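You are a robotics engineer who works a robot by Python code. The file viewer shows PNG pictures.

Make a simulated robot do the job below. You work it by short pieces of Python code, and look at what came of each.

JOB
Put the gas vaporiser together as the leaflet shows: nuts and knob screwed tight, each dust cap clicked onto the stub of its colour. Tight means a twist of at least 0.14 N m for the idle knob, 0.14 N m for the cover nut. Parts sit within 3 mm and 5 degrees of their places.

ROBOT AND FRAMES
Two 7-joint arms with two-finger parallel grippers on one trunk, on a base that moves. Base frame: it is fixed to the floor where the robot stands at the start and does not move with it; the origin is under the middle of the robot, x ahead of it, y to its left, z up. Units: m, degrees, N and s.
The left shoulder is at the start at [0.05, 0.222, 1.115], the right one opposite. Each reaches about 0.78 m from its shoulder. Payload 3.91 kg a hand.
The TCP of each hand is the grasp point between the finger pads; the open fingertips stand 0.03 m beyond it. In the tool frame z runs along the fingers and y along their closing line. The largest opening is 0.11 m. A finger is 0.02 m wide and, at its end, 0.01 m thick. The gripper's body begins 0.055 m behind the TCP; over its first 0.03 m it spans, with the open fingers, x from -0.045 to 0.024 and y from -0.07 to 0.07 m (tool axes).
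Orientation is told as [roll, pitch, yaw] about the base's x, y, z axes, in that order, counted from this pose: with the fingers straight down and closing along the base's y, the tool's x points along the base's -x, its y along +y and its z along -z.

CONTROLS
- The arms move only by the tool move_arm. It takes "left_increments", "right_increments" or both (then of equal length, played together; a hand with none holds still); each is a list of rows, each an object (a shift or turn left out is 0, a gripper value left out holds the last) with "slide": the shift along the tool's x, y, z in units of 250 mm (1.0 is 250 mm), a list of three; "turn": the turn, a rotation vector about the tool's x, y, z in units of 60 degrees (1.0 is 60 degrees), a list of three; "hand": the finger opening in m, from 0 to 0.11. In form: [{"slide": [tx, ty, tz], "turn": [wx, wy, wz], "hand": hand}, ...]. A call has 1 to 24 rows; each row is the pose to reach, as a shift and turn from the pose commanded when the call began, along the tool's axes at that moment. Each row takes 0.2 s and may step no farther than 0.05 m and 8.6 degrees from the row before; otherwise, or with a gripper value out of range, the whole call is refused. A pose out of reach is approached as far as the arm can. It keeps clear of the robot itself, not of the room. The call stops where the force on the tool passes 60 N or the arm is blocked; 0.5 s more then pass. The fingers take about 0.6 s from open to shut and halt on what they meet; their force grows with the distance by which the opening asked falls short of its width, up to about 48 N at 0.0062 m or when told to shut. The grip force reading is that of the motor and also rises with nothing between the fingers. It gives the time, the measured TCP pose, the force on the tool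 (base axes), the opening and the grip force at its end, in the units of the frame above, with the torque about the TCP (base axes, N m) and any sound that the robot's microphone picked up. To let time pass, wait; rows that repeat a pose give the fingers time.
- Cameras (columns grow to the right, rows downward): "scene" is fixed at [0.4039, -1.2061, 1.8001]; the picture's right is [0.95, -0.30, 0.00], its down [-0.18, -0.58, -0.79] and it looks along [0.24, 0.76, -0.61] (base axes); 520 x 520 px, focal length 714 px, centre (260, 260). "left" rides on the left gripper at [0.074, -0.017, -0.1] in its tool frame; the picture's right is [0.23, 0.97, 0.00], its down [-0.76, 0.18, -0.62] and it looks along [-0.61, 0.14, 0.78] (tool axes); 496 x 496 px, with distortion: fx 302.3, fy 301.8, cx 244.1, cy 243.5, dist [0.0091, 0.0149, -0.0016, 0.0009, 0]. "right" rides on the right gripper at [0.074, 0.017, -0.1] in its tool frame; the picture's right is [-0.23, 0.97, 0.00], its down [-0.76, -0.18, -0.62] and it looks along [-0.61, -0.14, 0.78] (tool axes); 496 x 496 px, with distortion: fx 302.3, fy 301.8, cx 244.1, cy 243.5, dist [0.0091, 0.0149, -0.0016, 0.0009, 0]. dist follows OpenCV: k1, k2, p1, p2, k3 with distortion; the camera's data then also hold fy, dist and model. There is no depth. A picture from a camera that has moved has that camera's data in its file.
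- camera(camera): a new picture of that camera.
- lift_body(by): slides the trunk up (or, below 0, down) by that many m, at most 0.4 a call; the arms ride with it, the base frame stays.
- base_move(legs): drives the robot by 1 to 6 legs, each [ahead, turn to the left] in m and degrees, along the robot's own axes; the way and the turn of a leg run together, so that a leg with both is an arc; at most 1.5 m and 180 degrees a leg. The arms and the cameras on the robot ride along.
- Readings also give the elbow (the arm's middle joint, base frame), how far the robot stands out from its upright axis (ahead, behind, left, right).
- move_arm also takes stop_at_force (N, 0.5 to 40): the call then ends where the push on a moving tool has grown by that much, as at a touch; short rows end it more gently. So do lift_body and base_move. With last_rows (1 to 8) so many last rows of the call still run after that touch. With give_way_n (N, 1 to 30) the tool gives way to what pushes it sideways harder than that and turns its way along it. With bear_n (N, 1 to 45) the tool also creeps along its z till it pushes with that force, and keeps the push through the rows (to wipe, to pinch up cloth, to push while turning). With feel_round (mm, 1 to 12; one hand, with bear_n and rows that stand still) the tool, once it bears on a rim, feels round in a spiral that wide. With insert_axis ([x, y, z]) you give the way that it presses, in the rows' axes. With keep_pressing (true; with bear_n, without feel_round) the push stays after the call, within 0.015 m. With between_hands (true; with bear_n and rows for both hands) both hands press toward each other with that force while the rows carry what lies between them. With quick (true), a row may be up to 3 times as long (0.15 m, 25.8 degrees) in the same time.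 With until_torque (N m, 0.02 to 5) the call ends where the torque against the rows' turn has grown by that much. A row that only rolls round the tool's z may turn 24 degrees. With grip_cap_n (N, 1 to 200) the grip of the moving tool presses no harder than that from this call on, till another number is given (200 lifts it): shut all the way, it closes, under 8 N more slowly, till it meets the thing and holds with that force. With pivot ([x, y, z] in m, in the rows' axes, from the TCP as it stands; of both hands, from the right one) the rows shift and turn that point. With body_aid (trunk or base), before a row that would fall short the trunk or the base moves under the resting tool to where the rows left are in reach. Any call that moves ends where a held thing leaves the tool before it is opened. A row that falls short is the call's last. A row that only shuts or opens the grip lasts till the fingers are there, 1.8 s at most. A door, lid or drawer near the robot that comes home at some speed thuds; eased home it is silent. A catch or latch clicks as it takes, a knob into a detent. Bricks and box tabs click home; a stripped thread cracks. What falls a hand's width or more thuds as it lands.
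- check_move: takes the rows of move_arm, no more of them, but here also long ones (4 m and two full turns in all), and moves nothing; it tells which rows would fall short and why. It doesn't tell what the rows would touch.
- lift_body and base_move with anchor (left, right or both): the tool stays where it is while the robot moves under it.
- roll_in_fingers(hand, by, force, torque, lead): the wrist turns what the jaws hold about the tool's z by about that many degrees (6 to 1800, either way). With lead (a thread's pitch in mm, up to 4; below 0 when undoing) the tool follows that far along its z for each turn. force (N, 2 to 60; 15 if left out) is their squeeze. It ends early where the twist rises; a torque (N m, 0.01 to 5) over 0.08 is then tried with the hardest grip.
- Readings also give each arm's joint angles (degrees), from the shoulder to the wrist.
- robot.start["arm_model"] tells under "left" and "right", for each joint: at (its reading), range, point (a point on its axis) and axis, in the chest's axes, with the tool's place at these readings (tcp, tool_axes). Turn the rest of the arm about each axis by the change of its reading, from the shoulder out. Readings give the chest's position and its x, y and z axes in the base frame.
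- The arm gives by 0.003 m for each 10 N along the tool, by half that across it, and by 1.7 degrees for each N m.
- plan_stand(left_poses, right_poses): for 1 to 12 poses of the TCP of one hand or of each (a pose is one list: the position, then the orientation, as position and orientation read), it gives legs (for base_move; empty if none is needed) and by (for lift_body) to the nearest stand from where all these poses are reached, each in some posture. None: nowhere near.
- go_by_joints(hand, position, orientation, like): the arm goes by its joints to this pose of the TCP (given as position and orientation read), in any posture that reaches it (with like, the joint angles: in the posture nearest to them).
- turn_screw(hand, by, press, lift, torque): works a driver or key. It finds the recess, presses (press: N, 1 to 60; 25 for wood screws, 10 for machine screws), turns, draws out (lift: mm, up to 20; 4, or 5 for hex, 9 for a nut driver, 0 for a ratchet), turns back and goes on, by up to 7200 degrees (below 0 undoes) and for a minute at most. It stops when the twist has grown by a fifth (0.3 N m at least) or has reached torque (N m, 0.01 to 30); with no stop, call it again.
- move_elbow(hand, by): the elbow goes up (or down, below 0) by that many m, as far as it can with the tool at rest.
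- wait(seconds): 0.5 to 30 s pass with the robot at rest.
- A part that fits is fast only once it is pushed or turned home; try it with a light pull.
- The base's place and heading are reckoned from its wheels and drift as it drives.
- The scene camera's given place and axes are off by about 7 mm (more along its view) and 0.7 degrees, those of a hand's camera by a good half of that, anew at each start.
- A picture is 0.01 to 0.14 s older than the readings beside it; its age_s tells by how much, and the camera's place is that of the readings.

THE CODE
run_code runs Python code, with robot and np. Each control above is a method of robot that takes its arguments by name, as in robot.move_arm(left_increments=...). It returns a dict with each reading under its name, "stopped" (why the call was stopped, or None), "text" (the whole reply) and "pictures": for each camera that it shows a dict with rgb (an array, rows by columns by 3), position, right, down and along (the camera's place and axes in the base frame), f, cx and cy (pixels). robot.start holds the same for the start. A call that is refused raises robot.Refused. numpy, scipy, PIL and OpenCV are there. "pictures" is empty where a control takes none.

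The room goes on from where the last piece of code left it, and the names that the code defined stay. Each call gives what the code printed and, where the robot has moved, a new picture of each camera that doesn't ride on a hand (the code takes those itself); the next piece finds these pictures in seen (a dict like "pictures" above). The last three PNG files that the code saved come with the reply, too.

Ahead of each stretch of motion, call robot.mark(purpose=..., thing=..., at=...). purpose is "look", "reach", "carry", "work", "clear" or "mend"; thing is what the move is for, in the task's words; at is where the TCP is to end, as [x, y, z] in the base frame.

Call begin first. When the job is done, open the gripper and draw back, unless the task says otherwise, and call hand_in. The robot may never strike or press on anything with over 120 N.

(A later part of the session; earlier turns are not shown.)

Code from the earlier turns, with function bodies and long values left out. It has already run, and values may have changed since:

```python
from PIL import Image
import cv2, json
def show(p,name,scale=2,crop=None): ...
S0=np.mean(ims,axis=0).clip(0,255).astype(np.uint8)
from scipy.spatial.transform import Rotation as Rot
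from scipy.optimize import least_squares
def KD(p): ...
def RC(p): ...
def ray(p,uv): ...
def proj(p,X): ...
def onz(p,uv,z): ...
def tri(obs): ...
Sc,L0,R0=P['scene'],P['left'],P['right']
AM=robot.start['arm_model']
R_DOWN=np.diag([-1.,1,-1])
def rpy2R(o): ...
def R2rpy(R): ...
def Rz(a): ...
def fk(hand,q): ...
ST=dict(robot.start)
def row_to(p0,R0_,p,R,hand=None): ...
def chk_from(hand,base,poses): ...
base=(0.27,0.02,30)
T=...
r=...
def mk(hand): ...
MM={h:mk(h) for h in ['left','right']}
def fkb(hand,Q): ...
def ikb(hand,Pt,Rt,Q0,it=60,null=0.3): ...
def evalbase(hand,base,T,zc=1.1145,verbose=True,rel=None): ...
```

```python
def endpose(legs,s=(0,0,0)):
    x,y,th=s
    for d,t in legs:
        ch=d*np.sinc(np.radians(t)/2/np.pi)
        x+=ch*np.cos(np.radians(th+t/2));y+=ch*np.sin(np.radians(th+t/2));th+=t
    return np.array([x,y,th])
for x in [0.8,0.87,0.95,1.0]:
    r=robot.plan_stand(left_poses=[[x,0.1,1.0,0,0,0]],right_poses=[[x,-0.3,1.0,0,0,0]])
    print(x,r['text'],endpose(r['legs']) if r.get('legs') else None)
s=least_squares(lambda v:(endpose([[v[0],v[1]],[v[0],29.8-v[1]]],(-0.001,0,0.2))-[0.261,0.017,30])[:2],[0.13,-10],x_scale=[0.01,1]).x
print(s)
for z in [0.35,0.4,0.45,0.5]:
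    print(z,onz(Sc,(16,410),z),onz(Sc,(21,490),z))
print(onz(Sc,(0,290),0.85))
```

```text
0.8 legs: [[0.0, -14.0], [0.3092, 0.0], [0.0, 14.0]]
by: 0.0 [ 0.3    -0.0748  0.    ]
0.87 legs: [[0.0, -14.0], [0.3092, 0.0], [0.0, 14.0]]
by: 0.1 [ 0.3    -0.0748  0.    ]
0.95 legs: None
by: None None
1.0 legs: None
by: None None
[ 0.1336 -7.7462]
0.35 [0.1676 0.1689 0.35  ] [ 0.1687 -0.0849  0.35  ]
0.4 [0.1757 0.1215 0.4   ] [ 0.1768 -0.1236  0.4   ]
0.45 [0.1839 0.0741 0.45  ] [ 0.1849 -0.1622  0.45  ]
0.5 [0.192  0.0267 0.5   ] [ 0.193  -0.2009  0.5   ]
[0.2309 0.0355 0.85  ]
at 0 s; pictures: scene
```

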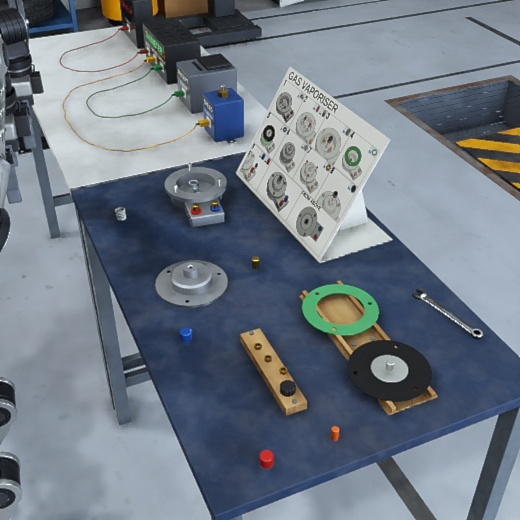

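```python
def upd(r):
    for k,v in r.items():
        if k not in('pictures',): ST[k]=v
    return r
robot.mark(purpose='reach',thing='orange valve pin',at=[0.7465,-0.5285,0.89])
r=upd(robot.lift_body(by=0.11)); print(r['stopped'])
r=upd(robot.base_move(legs=[[0.1336,-7.7],[0.1336,37.5]])); print(r['text'])
L1=robot.camera(camera='left')['pictures']['left'];R1=robot.camera(camera='right')['pictures']['right']
show(L1,'left.png');show(R1,'right.png')
```

```text
None
clock: 5.2
left_position: [0.4764, 0.358, 1.2523]
left_orientation: [0.0, 0.1, 29.5]
left_wrist_force: [-0.1, -0.2, 0.2]
left_moment: [-0.02, 0.02, 0.0]
left_finger_gap: 0.1101
left_finger_force: 0.0
left_joint angles: [131.2, 47.9, -97.2, 108.1, 123.8, -103.5, 62.6]
left_elbow: [0.2378, 0.4978, 1.3657]
right_position: [0.5955, 0.0847, 1.3127]
right_orientation: [0.0, 0.1, 29.5]
right_wrist_force: [-0.2, 0.9, 0.5]
right_moment: [0.01, 0.04, 0.03]
right_finger_gap: 0.1101
right_finger_force: 0.1
right_joint angles: [121.4, 30.3, -72.2, 99.9, -54.1, 115.2, -97.7]
right_elbow: [0.6727, -0.1588, 1.3688]
trunk travel left (down, up): [-0.467, 0.015]
robot x, y, heading: [0.2634, 0.0167, 29.6]
stands out: [0.401, 0.293, 0.493, 0.422]
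chest position: [0.2611, 0.0151, 1.2243]
chest axes: [[0.8705, 0.4922, 0.0003], [-0.4922, 0.8705, 0.0], [-0.0003, -0.0002, 1.0]]
at 5 s; pictures: scene, left.png, right.png
```

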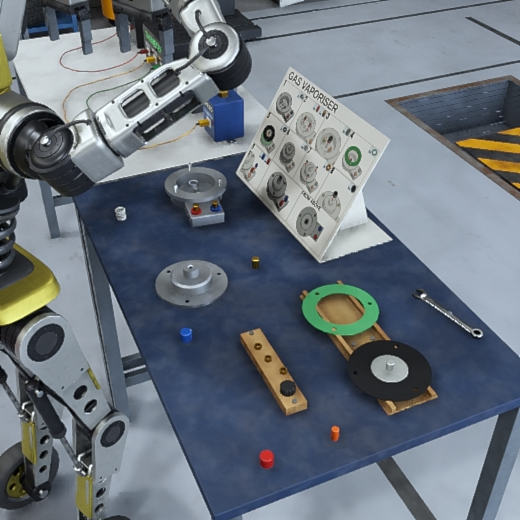

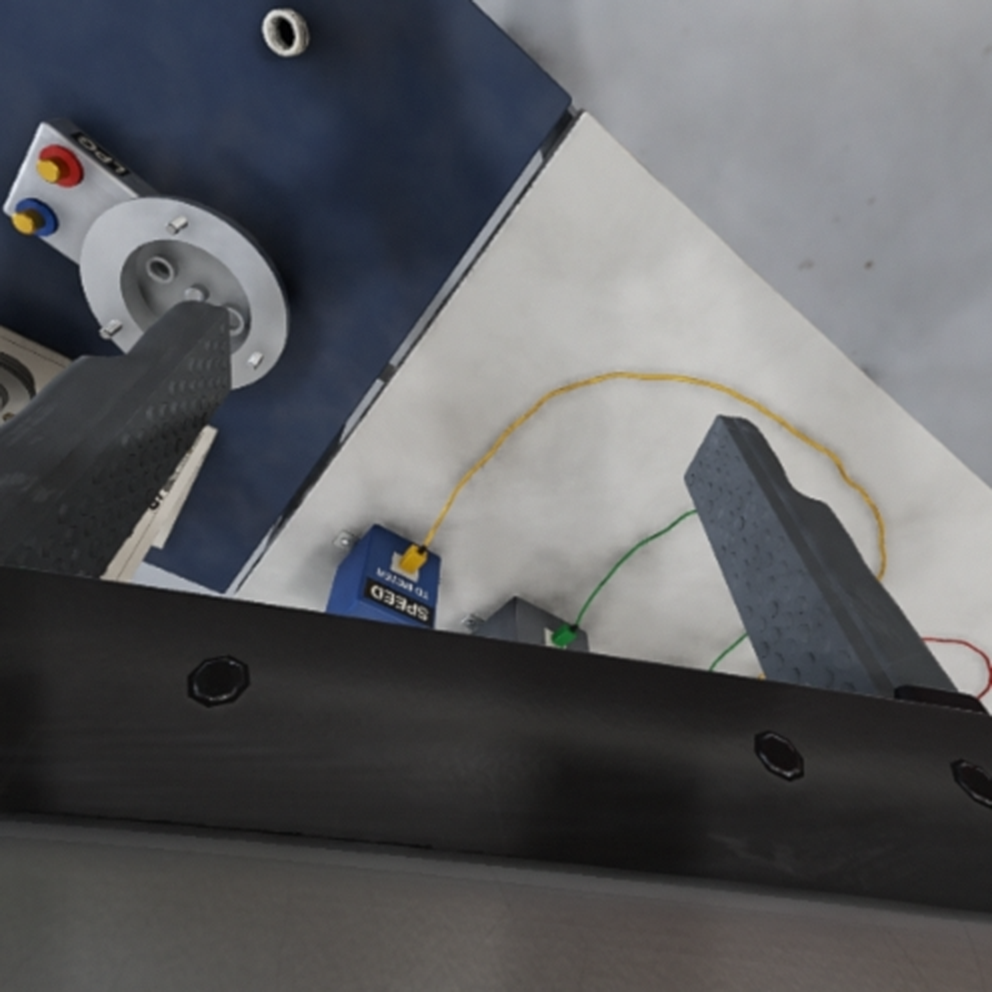

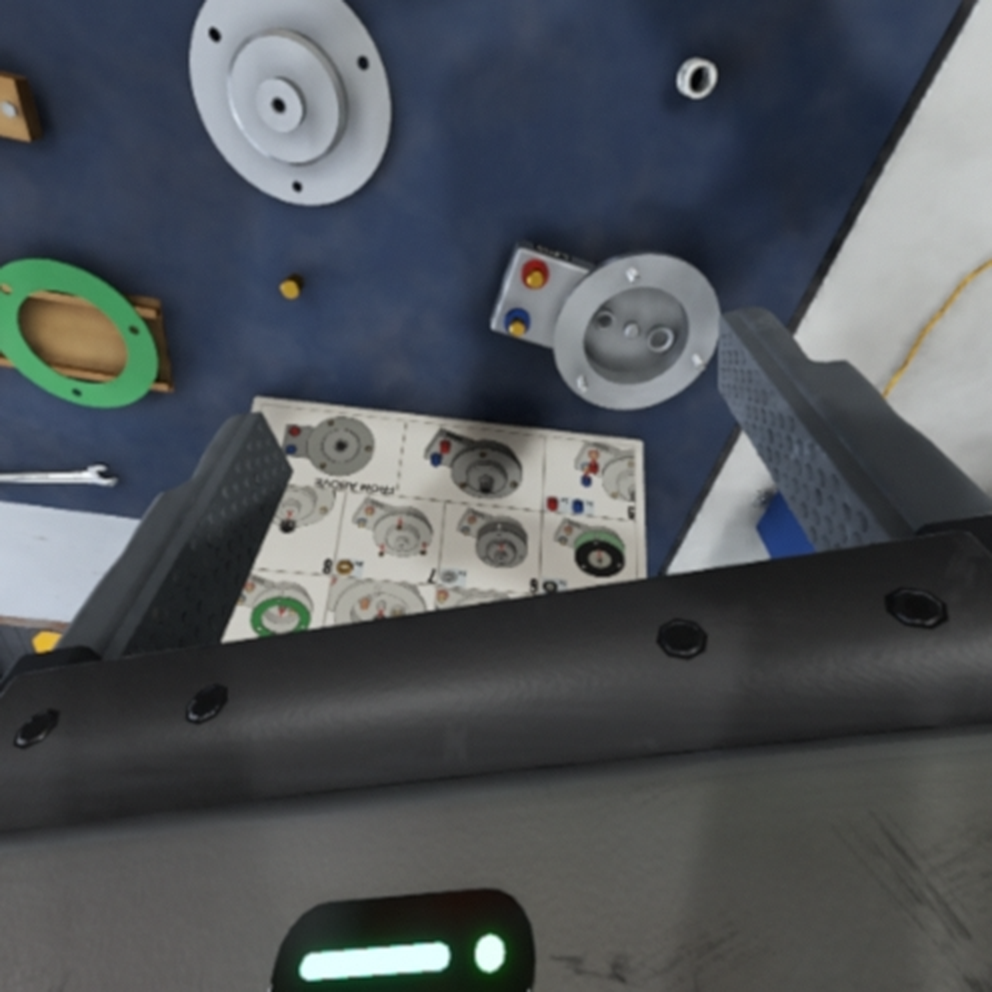

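```python
from scipy.interpolate import PchipInterpolator, CubicSpline
from scipy.ndimage import map_coordinates, gaussian_filter
CMD={'p':np.array(ST['right_position']),'R':rpy2R([0,0.03,29.5])}
def pos(): return np.array(ST['right_position'])
def ori(): return np.array(ST['right_orientation'])
YAW=[29.5]
def plan(wps,hand=None,v=0.042,w=7.5,minrows=2,hand_frac=(0,0.8)):
    # wps: [x,y,z,yaw] or [x,y,z,yaw,roll,pitch]; smooth path with eased ends
    e=R2rpy(CMD['R']); y0=YAW[0]+((e[2]-YAW[0]+180)%360-180)
    W=np.array([list(CMD['p'])+[y0,e[0],e[1]]]+[list(a)+[0,0][:6-len(a)] for a in wps],float)
    met=lambda D:np.maximum(np.linalg.norm(D[:,:3],axis=1)/v,np.linalg.norm(D[:,3:],axis=1)/w)
    s=np.r_[0,np.cumsum(met(np.diff(W,axis=0))+1e-6)]
    f=PchipInterpolator(s,W,axis=0);ss=np.linspace(0,s[-1],600);X=f(ss)
    L=np.r_[0,np.cumsum(met(np.diff(X,axis=0))+1e-9)]
    n=minrows
    while True:
        i=np.arange(n);sp=np.minimum(1,np.minimum(i+1,n-i)*0.4)
        if sp.sum()>=L[-1]: break
        n+=1
    u=np.cumsum(sp)/sp.sum()
    X=f(np.interp(u*L[-1],L,ss))
    rows=[];g0=ST['right_finger_gap']
    for k,x in enumerate(X):
        h=None
        if hand is not None:
            if abs(hand-g0)<0.02: h=hand if (k+1)/n>hand_frac[0] else None
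            else:
                a=np.clip(((k+1)/n-hand_frac[0])/(hand_frac[1]-hand_frac[0]),0,1)
                m=max(1,int(abs(hand-g0)/0.008));a=np.ceil(a*m-1e-9)/m
                h=float(np.clip(g0+(hand-g0)*a,0,0.11)) if a>0 else None
        rows.append(row_to(CMD['p'],CMD['R'],x[:3],rpy2R([x[4],x[5],x[3]]),h))
    return rows,X
def brief(r=None):
    print('t',ST['clock'],'pos',ST['right_position'],'ori',ST['right_orientation'],'F',ST['right_wrist_force'],'M',ST['right_moment'],'gap',ST['right_finger_gap'],'gf',ST['right_finger_force'],'\n  q',ST['right_joint angles'],'elbow',ST['right_elbow'],'chest',ST['chest position'],'meas-cmd mm',np.round((pos()-CMD['p'])*1000,1))
    if r is not None:
        known=set(robot.start.keys())
        ex=[l for l in r['text'].split('\n') if l.split(':')[0] not in known]
        print('  stopped:',r['stopped'],ex)
def sync():
    CMD['p']=pos();CMD['R']=rpy2R(ori());YAW[0]+=((ori()[2]-YAW[0]+180)%360-180)
def check(wps,**k):
    rows,X=plan(wps,**k); 
    if len(rows)>24: rows=[rows[int(i)] for i in np.linspace(0,len(rows)-1,24)]
    print(len(X),robot.check_move(right_increments=rows)['text'])
def go(wps,hand=None,v=0.042,w=7.5,minrows=2,hand_frac=(0,0.8),extra=[],**kw):
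    rows,X=plan(wps,hand,v,w,minrows,hand_frac)
    for h in extra:
        d={k:rows[-1][k] for k in('slide','turn')}
        if h is not None: d['hand']=h
        rows.append(d)
    assert len(rows)<=24,len(rows)
    r=upd(robot.move_arm(right_increments=rows,**kw))
    x=X[-1];CMD['p']=x[:3].copy();CMD['R']=rpy2R([x[4],x[5],x[3]]);YAW[0]=x[3]
    brief(r)
    if r['stopped'] or 'bear_n' in kw: CMD['p']=pos()
    return r
IM={}
def snap(name,cam='right',n=3):
    ps=[robot.camera(camera=cam)['pictures'][cam] for i in range(n)]
    p=dict(ps[-1]);p['rgb']=np.mean([q['rgb'] for q in ps],axis=0).round().astype(np.uint8)
    p['cam']=cam
    if cam!='scene': p['tcp']=np.array(ST[cam+'_position']);p['ori']=np.array(ST[cam+'_orientation']);p['gap']=ST[cam+'_finger_gap']
    IM[name]=p;return p
snap('r1');snap('l1','left');snap('s1','scene')
check([[0.72,-0.02,1.2,-5],[0.77,-0.22,1.10,-50]])
check([[0.72,-0.02,1.2,-5],[0.77,-0.22,1.10,-50],[0.75,-0.52,0.97,-93]])
```

```text
13 every row is in reach
21 every row is in reach
at 5 s; pictures: scene
```

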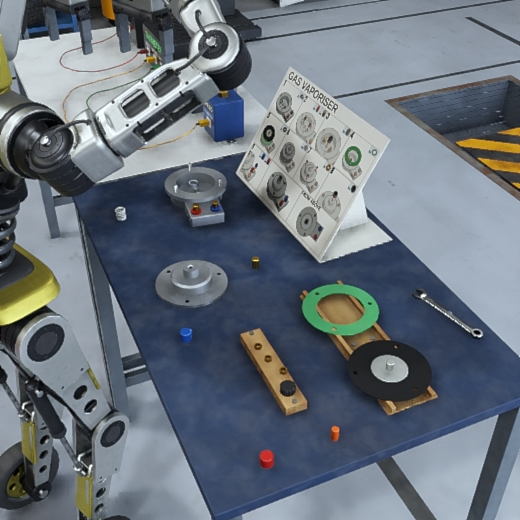

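```python
robot.mark(purpose='reach',thing='orange valve pin',at=[0.7465,-0.5285,0.89])
r=go([[0.71,-0.02,1.19,-5],[0.76,-0.19,1.08,-45]])
show(snap('r2'),'right.png')
```

```text
t 8.0 pos [0.7587, -0.1901, 1.0793] ori [0.3, 0.0, -45.0] F [0.7, 0.6, 0.1] M [-0.03, -0.01, -0.04] gap 0.1101 gf 0.1 
  q [109.3, 91.7, -100.3, 115.0, -86.7, 98.1, -81.9] elbow [0.5698, -0.406, 1.2269] chest [0.2616, 0.0154, 1.2245] meas-cmd mm [-1.3 -0.1 -0.7]
  stopped: None ["right joints allow a turn about the tool's z of: [250.0, -90.0]"]
at 8 s; pictures: scene, right.png
```

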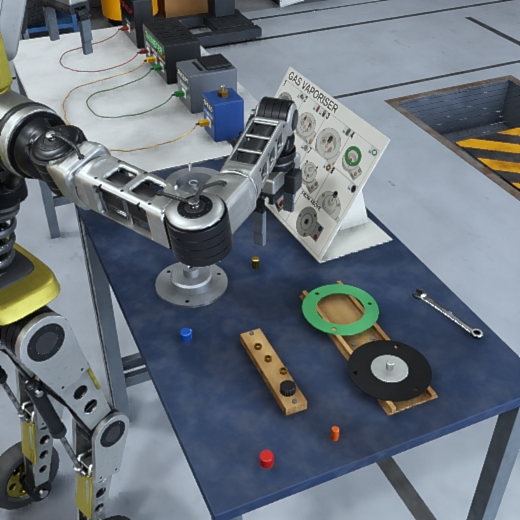

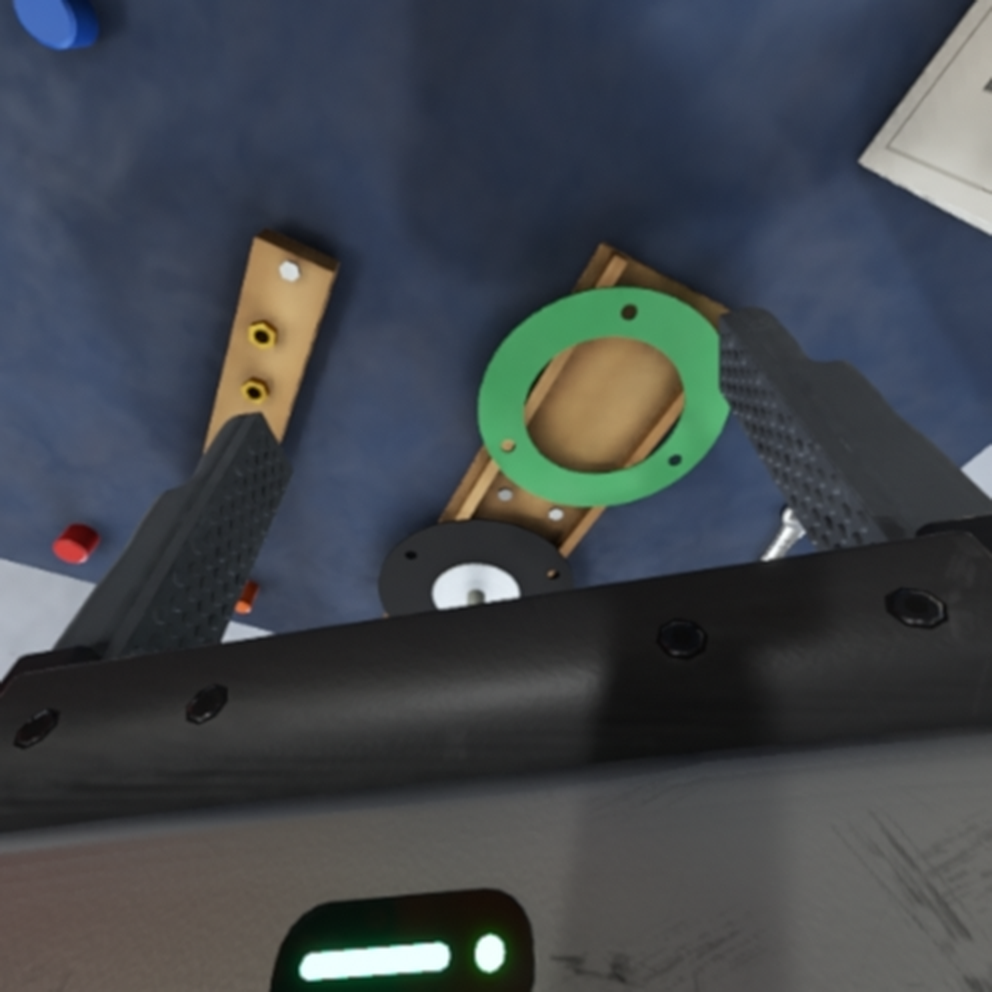

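```python
print(tri([(IM['r1'],(66.7,164.7)),(IM['r2'],(314.5,156)),(Sc,(317,293.5))]))
print(tri([(IM['r1'],(66.7,164.7)),(IM['r2'],(314.5,156))]))
print(tri([(IM['r2'],(121,304)),(Sc,(335.3,429))]))
r=go([[0.765,-0.30,1.03,-66],[0.755,-0.42,0.99,-85]],hand=0.06)
show(snap('r3'),'right.png')
```

```text
(array([ 0.8468, -0.1914,  0.8692]), [array([-0.8, -0.7]), array([-0.8, -2.7]), array([ 1.5, -0.7])])
(array([ 0.8548, -0.1958,  0.8573]), [array([-0.1, -0.1]), array([0.2, 0. ])])
(array([ 0.7479, -0.5257,  0.8753]), [array([-1. , -0.7]), array([ 1. , -0.3])])
t 9.9 pos [0.7557, -0.4179, 0.9867] ori [0.0, 0.2, -85.3] F [0.6, 0.3, 0.3] M [-0.01, -0.03, -0.03] gap 0.06 gf 0.1 
  q [108.4, 114.1, -108.3, 92.0, -97.3, 88.9, -86.1] elbow [0.4694, -0.4431, 1.1882] chest [0.2616, 0.0153, 1.2243] meas-cmd mm [ 0.7  2.1 -3.3]
  stopped: None ["right joints allow a turn about the tool's z of: [260.0, -80.0]"]
at 10 s; pictures: scene, right.png
```

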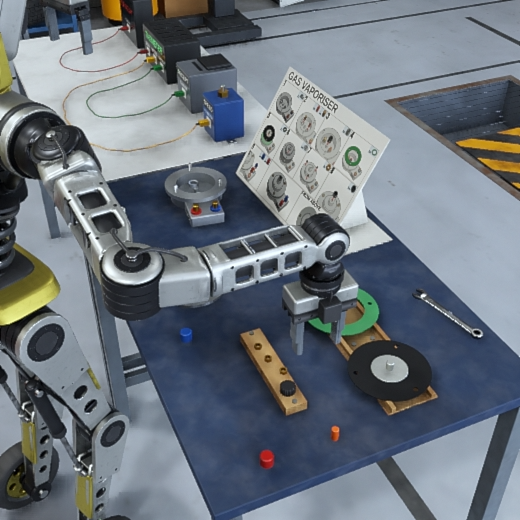

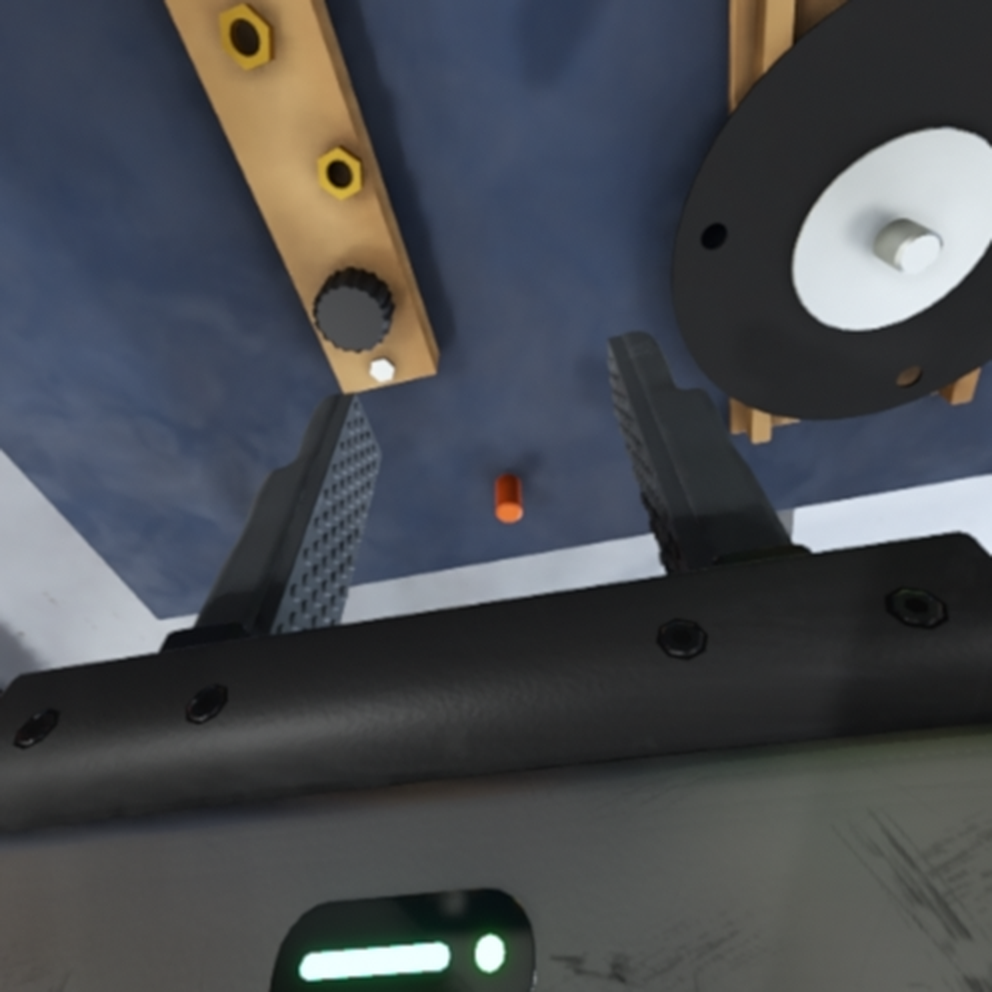

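```python
for k in ['r1','r2','r3']:
    p=IM[k];Rt=rpy2R(p['ori']);print(k,Rt.T@(p['position']-p['tcp']),(Rt.T@RC(p)).T.ravel())
Rt=rpy2R(robot.start['right_orientation']);print(Rt.T@(R0['position']-robot.start['right_position']),(Rt.T@RC(R0)).T.ravel())
print(tri([(IM['r3'],(122,18.5)),(IM['r2'],(127,195.3))]))
print(tri([(IM['r3'],(356.3,117.7)),(IM['r2'],(205.5,277.3))]))
print(tri([(IM['r3'],(254.5,256.3)),(Sc,(335.3,429))]))
from PIL import ImageDraw
def zoom(p,c,half=20,size=480,marks=[],grid=10):
    # crop centred on pixel c; pixel-centre coordinates, ticks labelled
    rgb=p['rgb'] if isinstance(p,dict) else p
    s=size/(2*half)
    M=np.array([[s,0,size/2-0.5-s*c[0]],[0,s,size/2-0.5-s*c[1]]])
    im=Image.fromarray(cv2.warpAffine(rgb,M,(size,size),flags=cv2.INTER_CUBIC));d=ImageDraw.Draw(im)
    f=lambda u:(M@np.r_[u,1])
    if grid:
        for x in range(int(np.ceil((c[0]-half)/grid))*grid,int(c[0]+half)+1,grid):
            a=f([x,0])[0];d.line([a,0,a,8],fill=(255,255,0));d.text((a-8,9),str(x),fill=(255,255,0))
        for y in range(int(np.ceil((c[1]-half)/grid))*grid,int(c[1]+half)+1,grid):
            a=f([0,y])[1];d.line([0,a,8,a],fill=(255,255,0));d.text((10,a-5),str(y),fill=(255,255,0))
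    cols=[(255,0,255),(0,255,255),(0,255,0),(255,0,0),(255,255,0)]
    for i,m in enumerate(marks):
        for u in np.reshape(m,(-1,2)):
            a=f(u);d.ellipse([a[0]-1,a[1]-1,a[0]+1,a[1]+1],fill=cols[i%5])
    return im
def sheet(ims,name,cols=3):
    w=ims[0].width;cols=min(cols,len(ims));rows=-(-len(ims)//cols)
    o=Image.new('RGB',(w*cols,w*rows))
    for i,im in enumerate(ims): o.paste(im,(i%cols*w,i//cols*w))
    o.save(name)
def gam(p,g=0.6): return ((p['rgb']/255.)**g*255).astype(np.uint8)
sheet([zoom(gam(IM['r3']),(178,215),30),zoom(gam(IM['r3']),(318,185),30),zoom(IM['r3'],(254,250),20),zoom(gam(IM['r2']),(130,222),30),zoom(gam(IM['r1']),(375,175),30),zoom(IM['r3'],(170,86),20)],'a.png')
```

```text
r1 [ 0.0743  0.0169 -0.0989] [-0.2278  0.9737 -0.0021 -0.761  -0.1793 -0.6235 -0.6075 -0.1404  0.7818]
r2 [ 0.0749  0.0171 -0.0983] [-0.2261  0.9741 -0.0002 -0.7614 -0.1768 -0.6237 -0.6076 -0.1409  0.7816]
r3 [ 0.0741  0.0163 -0.1011] [-0.2252  0.9743 -0.0012 -0.7615 -0.1768 -0.6236 -0.6077 -0.1396  0.7818]
[ 0.073   0.0161 -0.0991] [-0.2267  0.974   0.0016 -0.762  -0.1763 -0.6231 -0.6066 -0.1425  0.7821]
(array([ 0.6965, -0.341 ,  0.873 ]), [array([ 0.1, -0.1]), array([-0.1, -0. ])])
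(array([ 0.835 , -0.4169,  0.8667]), [array([ 0.8, -0.1]), array([-0.3, -0.2])])
(array([ 0.7476, -0.5259,  0.8751]), [array([-1.5, -0.3]), array([ 0.9, -0.1])])
at 10 s; pictures: a.png
```

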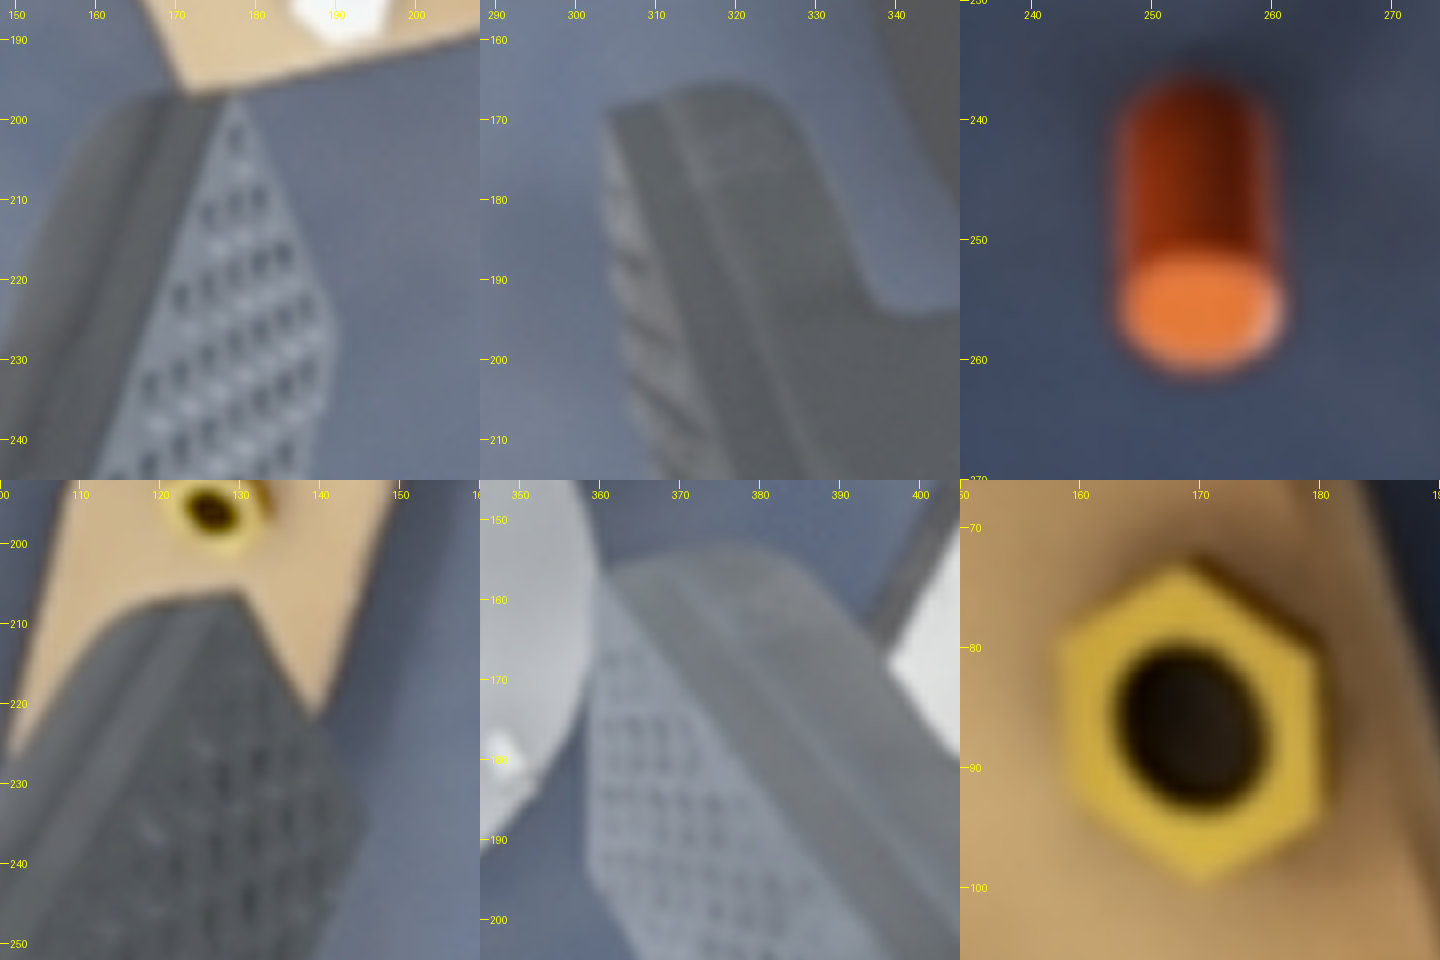

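```python
def orth(R): u,s,vt=np.linalg.svd(R);return u@vt
MT={'right':(np.array([0.074,0.017,-0.1]),orth(np.mean([rpy2R(IM[k]['ori']).T@RC(IM[k]) for k in['r1','r2','r3']],0)))}
_a=np.array([-0.6073,-0.1410,0.7818]);_a/=np.linalg.norm(_a);_r=np.array([_a[1],-_a[0],0]);_r/=np.linalg.norm(_r)
MT['right']=(np.array([0.074,0.0172,-0.1]),np.array([_r,np.cross(_a,_r),_a]).T)
_a=_a*[1,-1,1];_r=np.array([_a[1],-_a[0],0]);_r/=np.linalg.norm(_r)
MT['left']=(np.array([0.074,-0.0172,-0.1]),np.array([_r,np.cross(_a,_r),_a]).T)
print(MT)
def camtcp(p):
    t,Rm=MT[p['cam']];Rt=RC(p)@Rm.T;return p['position']-Rt@t,Rt
DM={'right':np.zeros(6)};DI={};FE={};OBS={};FPAR=np.array([0.009,0.03,0.0]);LINK=[]
def rv(v): return cv2.Rodrigues(np.array(v,float))[0]
def toolpose(k,DI_=None):
    p=IM[k];d=(DI_ or DI).get(p.get('same',k),np.zeros(6))
    if 'tp' not in p: p['tp']=camtcp(p)
    t,Rt=p['tp'];return t+d[:3],rv(d[3:])@Rt
def mkcam(p,o,R):
    q={kk:p[kk] for kk in p if kk in('f','fy','cx','cy','dist','rgb')};q.update(position=o,right=R[:,0],down=R[:,1],along=R[:,2]);return q
def toolcam(dm=None):
    dm=DM['right'] if dm is None else dm;t,Rm=MT['right'];return mkcam(IM['r1'],t+dm[:3],rv(dm[3:])@Rm)
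def C(k,DI_=None,dm=None):
    p=IM[k]
    if p['cam']=='right':
        dm=DM['right'] if dm is None else dm
        t,Rt=toolpose(k,DI_);tm,Rm=MT['right'];return mkcam(p,t+Rt@(tm+dm[:3]),Rt@rv(dm[3:])@Rm)
    k0=p.get('same',{'left':'l1','scene':'s1'}[p['cam']]);d=(DI_ or DI).get(k0,np.zeros(6));b=IM[k0]
    return mkcam(p,b['position']+d[:3],rv(d[3:])@RC(b))
def circ(f,n=60,a0=0,a1=360):
    a=np.radians(np.linspace(a0,a1,n,endpoint=False));return np.c_[f[0]+f[3]*np.cos(a),f[1]+f[3]*np.sin(a),np.full(n,f[2])]
def edges(c,f,n=48,search=2.5,arc=(0,360),thr=5,sign=0,mask=None):
    f=np.array(f);U=proj(c,circ(f,n,*arc));T=proj(c,circ(f,n,arc[0]+0.5,arc[1]+0.5))-U
    N=np.c_[T[:,1],-T[:,0]];N/=np.linalg.norm(N,axis=1)[:,None]
    O=proj(c,circ(f+[0,0,0,1e-4],n,*arc))-U;N*=np.sign((N*O).sum(1))[:,None]
    s=np.arange(-search-1,search+1.01,0.1);out=[];img=c['rgb'].astype(np.float32)
    XY=(U[:,None]+s[None,:,None]*N[:,None])
    V=np.stack([map_coordinates(img[...,ch],[XY[...,1],XY[...,0]],order=3,mode='nearest') for ch in range(3)],-1)
    G=gaussian_filter(V,(0,4,0),order=(0,1,0),mode='nearest')*10
    g=np.linalg.norm(G,axis=2)/3**.5 if sign==0 else sign*G.mean(2)
    for i in range(n):
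        j=g[i,10:-10].argmax()+10;u=XY[i,j]
        if j in(10,len(s)-11) or g[i,j]<thr or u.min()<2 or u.max()>img.shape[0]-3: continue
        if mask is not None and mask[int(round(u[1])),int(round(u[0]))]: continue
        out.append(u)
    return np.array(out).reshape(-1,2)
def handmask(k,grow=3):
    p=IM[k];m=np.zeros(p['rgb'].shape[:2],np.uint8)
    if p['cam']=='scene': return m>0
    c=toolcam() if p['cam']=='right' else mkcam(p,*MT['left']);g=p['gap']/2
    for sg in(1,-1):
        for (z0,z1,th,wx) in[(-0.01,0.03,0.011,0.01),(-0.055,0.012,0.022,0.012),(-0.055,-0.02,0.028,0.014)]:
            X=[[x,sg*(g+y),z] for x in(-wx,wx) for y in(0,th) for z in(z0,z1)]
            cv2.fillConvexPoly(m,cv2.convexHull(proj(c,X).round().astype(np.int32)),1)
    cv2.fillPoly(m,[np.int32([[0,340],[496,262],[496,496],[0,496]] if p['cam']=='right' else [[0,280],[496,357],[496,496],[0,496]])],1)
    return cv2.dilate(m,np.ones((2*grow+1,)*2,np.uint8))>0
def cres(c,f,U):
    X=onz(c,U,f[2]);a=np.arctan2(X[:,1]-f[1],X[:,0]-f[0])
    P_=lambda a:proj(c,np.c_[f[0]+f[3]*np.cos(a),f[1]+f[3]*np.sin(a),np.full(len(a),f[2])])
    A=P_(a);T=P_(a+1e-3)-A;T/=np.linalg.norm(T,axis=1)[:,None]+1e-12
    return (U-A)[:,0]*T[:,1]-(U-A)[:,1]*T[:,0]
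def fitc(c,f,search=3,fixr=False,**kw):
    f=np.array(f,float)
    for sr in(search,max(1.5,search/2),1.2):
        U=edges(c,f,search=sr,**kw)
        if len(U)<6: return f,U,9
        F_=lambda v:np.r_[v[0],v[1],f[2],f[3] if fixr else v[2]]
        v=least_squares(lambda v:cres(c,F_(v),U),f[[0,1,3]],x_scale=1e-3,loss='cauchy',f_scale=0.4,diff_step=None).x;f=F_(v)
    e=cres(c,f,U);U=U[abs(e)<0.7]
    return f,U,np.sqrt(np.mean(e[abs(e)<0.7]**2))
def addc(k,name,uv=None,z=None,r=None,usemask=True,quiet=False,**kw):
    c=C(k);f=FE.get(name,np.zeros(4)).copy()
    if z is not None:f[2]=z
    if r is not None:f[3]=r
    if uv is not None:f[:3]=onz(c,uv,f[2])
    f,U,e=fitc(c,f,mask=handmask(k) if usemask else None,**kw)
    if not quiet: print(k,name,f,len(U),round(e,2))
    if len(U)>=8:
        OBS[k,name]=U
        if name not in FE: FE[name]=f
    return f
def addp(k,name,uv,z=None):
    OBS[k,name]=np.array(uv,float)
    if name not in FE: FE[name]=np.r_[onz(C(k),uv,z),0.003]
FOBS=[(0.06,-1,1,(177.3,196.3),.4),(0.06,-1,-1,(190.7,227),1),(0.06,1,1,(303.6,168.5),.4),(0.11,-1,1,(130.3,205.8),.4),(0.11,-1,-1,(146.3,235.2),.7),(0.11,1,1,(360,156.6),.4),(0.11,1,-1,(358.3,194),.7)]
def ikey(k): return IM[k].get('same',{'left':'l1','scene':'s1','right':k}[IM[k]['cam']])
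SIGP=[0.0005,0.06]
def BA(iters=5,verbose=True):
    global FPAR,COV,IDX
    blocks={('m',):DM['right'],('fp',):FPAR}
    for k,n in OBS:
        blocks['i',ikey(k)]=DI.setdefault(ikey(k),np.zeros(6));blocks['f',n]=FE[n]
    for names,fn in LINK:
        for n in names: blocks['f',n]=FE[n]
    IDX={};N=0
    for b,v in blocks.items(): IDX[b]=N;N+=len(v)
    terms=[]
    sg=lambda a,b:np.r_[[a]*3,[np.radians(b)]*3]
    terms.append(([('m',)],lambda:DM['right']/sg(0.003,0.35),0))
    terms.append(([('fp',)],lambda:(FPAR-[0.009,0.03,0])/[0.002,0.0007,0.0005],0))
    terms.append(([('m',),('fp',)],lambda:np.concatenate([(proj(toolcam(),[sx*FPAR[0],sy*(g/2+FPAR[2]),FPAR[1]])-uv)/s for g,sy,sx,uv,s in FOBS]),0))
    for b in blocks:
        if b[0]=='i':
            s={'right':sg(*SIGP),'left':sg(0.004,0.5),'scene':sg(0.012,0.8)}[IM[b[1]]['cam']]
            terms.append(([b],lambda b=b,s=s:blocks[b]/s,0))
        if b[0]=='f': terms.append(([b],lambda b=b,v0=blocks[b].copy():(blocks[b]-v0)/0.03,0))
    for names,fn in LINK: terms.append(([('f',n) for n in names],lambda names=names,fn=fn:np.atleast_1d(fn(*[FE[n] for n in names])),0))
    def ores(k,n):
        U=OBS[k,n];c=C(k)
        return (proj(c,FE[n][:3])-U)/0.4 if U.ndim==1 else cres(c,FE[n],U)/(0.3*max(1,len(U)/10)**.5)
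    for k,n in OBS: terms.append(([('i',ikey(k)),('f',n)]+([('m',)] if IM[k]['cam']=='right' else []),lambda k=k,n=n:ores(k,n),1))
    for it in range(iters):
        H=np.zeros((N,N));g=np.zeros(N);cost=0
        for bs,fn,rob in terms:
            r0=fn();J=[];ix=[]
            for b in bs:
                v=blocks[b]
                for j in range(len(v)):
                    v[j]+=1e-6;J.append((fn()-r0)/1e-6);v[j]-=1e-6;ix.append(IDX[b]+j)
            J=np.array(J);w=1/np.sqrt(1+(r0@r0)/25) if rob and it>0 else 1
            H[np.ix_(ix,ix)]+=w*J@J.T;g[ix]+=w*J@r0;cost+=r0@r0
        d=-np.linalg.solve(H,g)
        for b,v in blocks.items(): v+=d[IDX[b]:IDX[b]+len(v)]
    COV=np.linalg.inv(H);sd=np.sqrt(np.diag(COV));u=np.r_[[1000]*3,[57.3]*3]
    if verbose:
        print('cost',round(cost,1),'mount',np.round(DM['right']*u,2),'+-',np.round(sd[:6]*u,2),'fingers',FPAR)
        print('bad:',[(k,n,round(float(ores(k,n)@ores(k,n)))) for k,n in OBS if ores(k,n)@ores(k,n)>16])
def pf(*names):
    sd=np.sqrt(np.diag(COV))
    for n in names or FE: print(n.ljust(8),FE[n],'+-',np.round(sd[IDX['f',n]:IDX['f',n]+4]*1000,2) if ('f',n) in IDX else '')
def pi(*ks):
    for k in ks or DI: print(k,np.round(DI[k]*np.r_[[1000]*3,[57.3]*3],2))
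def over(k,name,scale=2,model=False):
    n=IM[k]['rgb'].shape[0]
    zoom(IM[k],(n/2,n/2),n/2,n*scale,[OBS[kk] for kk in OBS if kk[0]==k],grid=50).save(name)
A=addc
A('r2','gk_o',(304,203),0.867,0.074,search=6);A('r2','gk_i',(303,204),0.867,0.046,search=6)
for n,uv in[('gk1',(314.3,155.8)),('gk2',(253.7,222.3)),('gk3',(337,229.7))]:A('r2',n,uv,0.867,0.004)
for n,uv in[('nut1',(130.7,167.5)),('nut2',(126.7,196))]:A('r2',n,uv,0.873,0.0036)
A('r2','dp1',(205.3,277),0.867,0.004,search=2,thr=2);A('r2','dp3',(276,286.7),0.867,0.004,search=1.5,thr=2)
A('r2','blue',(22,6),0.87,0.011)
A('r3','nut2',(122,18.5));A('r3','nut3',(169.3,86.5),0.873,0.0036);A('r3','dp1',(356.3,117.7),thr=2);A('r3','dp2',(454,187.5),0.867,0.004,thr=2,search=2)
A('r3','dp_top',(459,126.5),0.882,0.005);A('r3','knob',(176.5,158),0.885,0.013,thr=2);A('r3','orange',(254.2,256),0.875,0.0055,search=1.5)
A('r3','dp_w',(447,121),0.869,0.031,search=8)
for n,uv in[('gk1',(66.7,164.7)),('gk3',(38,195.7))]:A('r1',n,uv,search=2)
for n,uv in[('cv1',(181.3,31.2)),('cv2',(107.2,17.2)),('cv3',(148.3,93))]:A('r1',n,uv,0.855,0.0038)
A('r1','cv0',(139,52.5),0.895,0.0035);A('r1','brass',(144.5,144.3),0.875,0.0075,search=1.5)
over('r1','a.png');over('r2','b.png');over('r3','c.png')
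```

```text
{'right': (array([ 0.074 ,  0.0172, -0.1   ]), array([[-0.2262, -0.7616, -0.6073],
       [ 0.9741, -0.1768, -0.141 ],
       [ 0.    , -0.6235,  0.7818]])), 'left': (array([ 0.074 , -0.0172, -0.1   ]), array([[ 0.2262, -0.7616, -0.6073],
       [ 0.9741,  0.1768,  0.141 ],
       [ 0.    , -0.6235,  0.7818]]))}
r2 gk_o [ 0.8768 -0.2491  0.867   0.0748] 39 0.16
r2 gk_i [ 0.8765 -0.2489  0.867   0.0473] 42 0.17
r2 gk1 [ 0.8499 -0.1937  0.867   0.0042] 48 0.07
r2 gk2 [ 0.8412 -0.2992  0.867   0.0037] 48 0.2
r2 gk3 [ 0.9382 -0.2535  0.867   0.0041] 48 0.1
r2 nut1 [ 0.6889 -0.3066  0.873   0.0038] 48 0.02
r2 nut2 [ 0.6964 -0.3422  0.873   0.0037] 48 0.08
r2 dp1 [ 0.8346 -0.4168  0.867   0.0039] 48 0.06
r2 dp3 [ 0.9317 -0.3793  0.867   0.0024] 48 0.21
r2 blue [ 0.5742 -0.2222  0.87    0.0108] 28 0.13
r3 nut2 [ 0.6964 -0.341   0.873   0.0041] 48 0.08
r3 nut3 [ 0.7124 -0.3779  0.873   0.004 ] 48 0.06
r3 dp1 [ 0.8345 -0.4169  0.867   0.0043] 48 0.09
r3 dp2 [ 0.9163 -0.4841  0.867   0.0039] 42 0.26
r3 dp_top [ 0.8969 -0.4279  0.882   0.0057] 33 0.16
r3 knob [ 0.7065 -0.4196  0.885   0.0135] 33 0.36
r3 orange [ 0.7487 -0.5261  0.875   0.0061] 48 0.16
r3 dp_w [ 0.895  -0.427   0.869   0.0328] 39 0.24
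r1 gk1 [ 0.8491 -0.1914  0.867   0.004 ] 48 0.08
r1 gk3 [ 0.9367 -0.2512  0.867   0.0039] 48 0.07
r1 cv1 [ 0.5831 -0.017   0.855   0.0039] 48 0.03
r1 cv2 [ 0.5981 -0.1228  0.855   0.0038] 48 0.11
r1 cv3 [ 0.6824 -0.0572  0.855   0.0035] 48 0.03
r1 cv0 [ 0.6208 -0.0658  0.895   0.0042] 48 0.1
r1 brass [ 0.7639 -0.052   0.875   0.0079] 48 0.16
at 10 s; pictures: a.png, b.png, c.png
```

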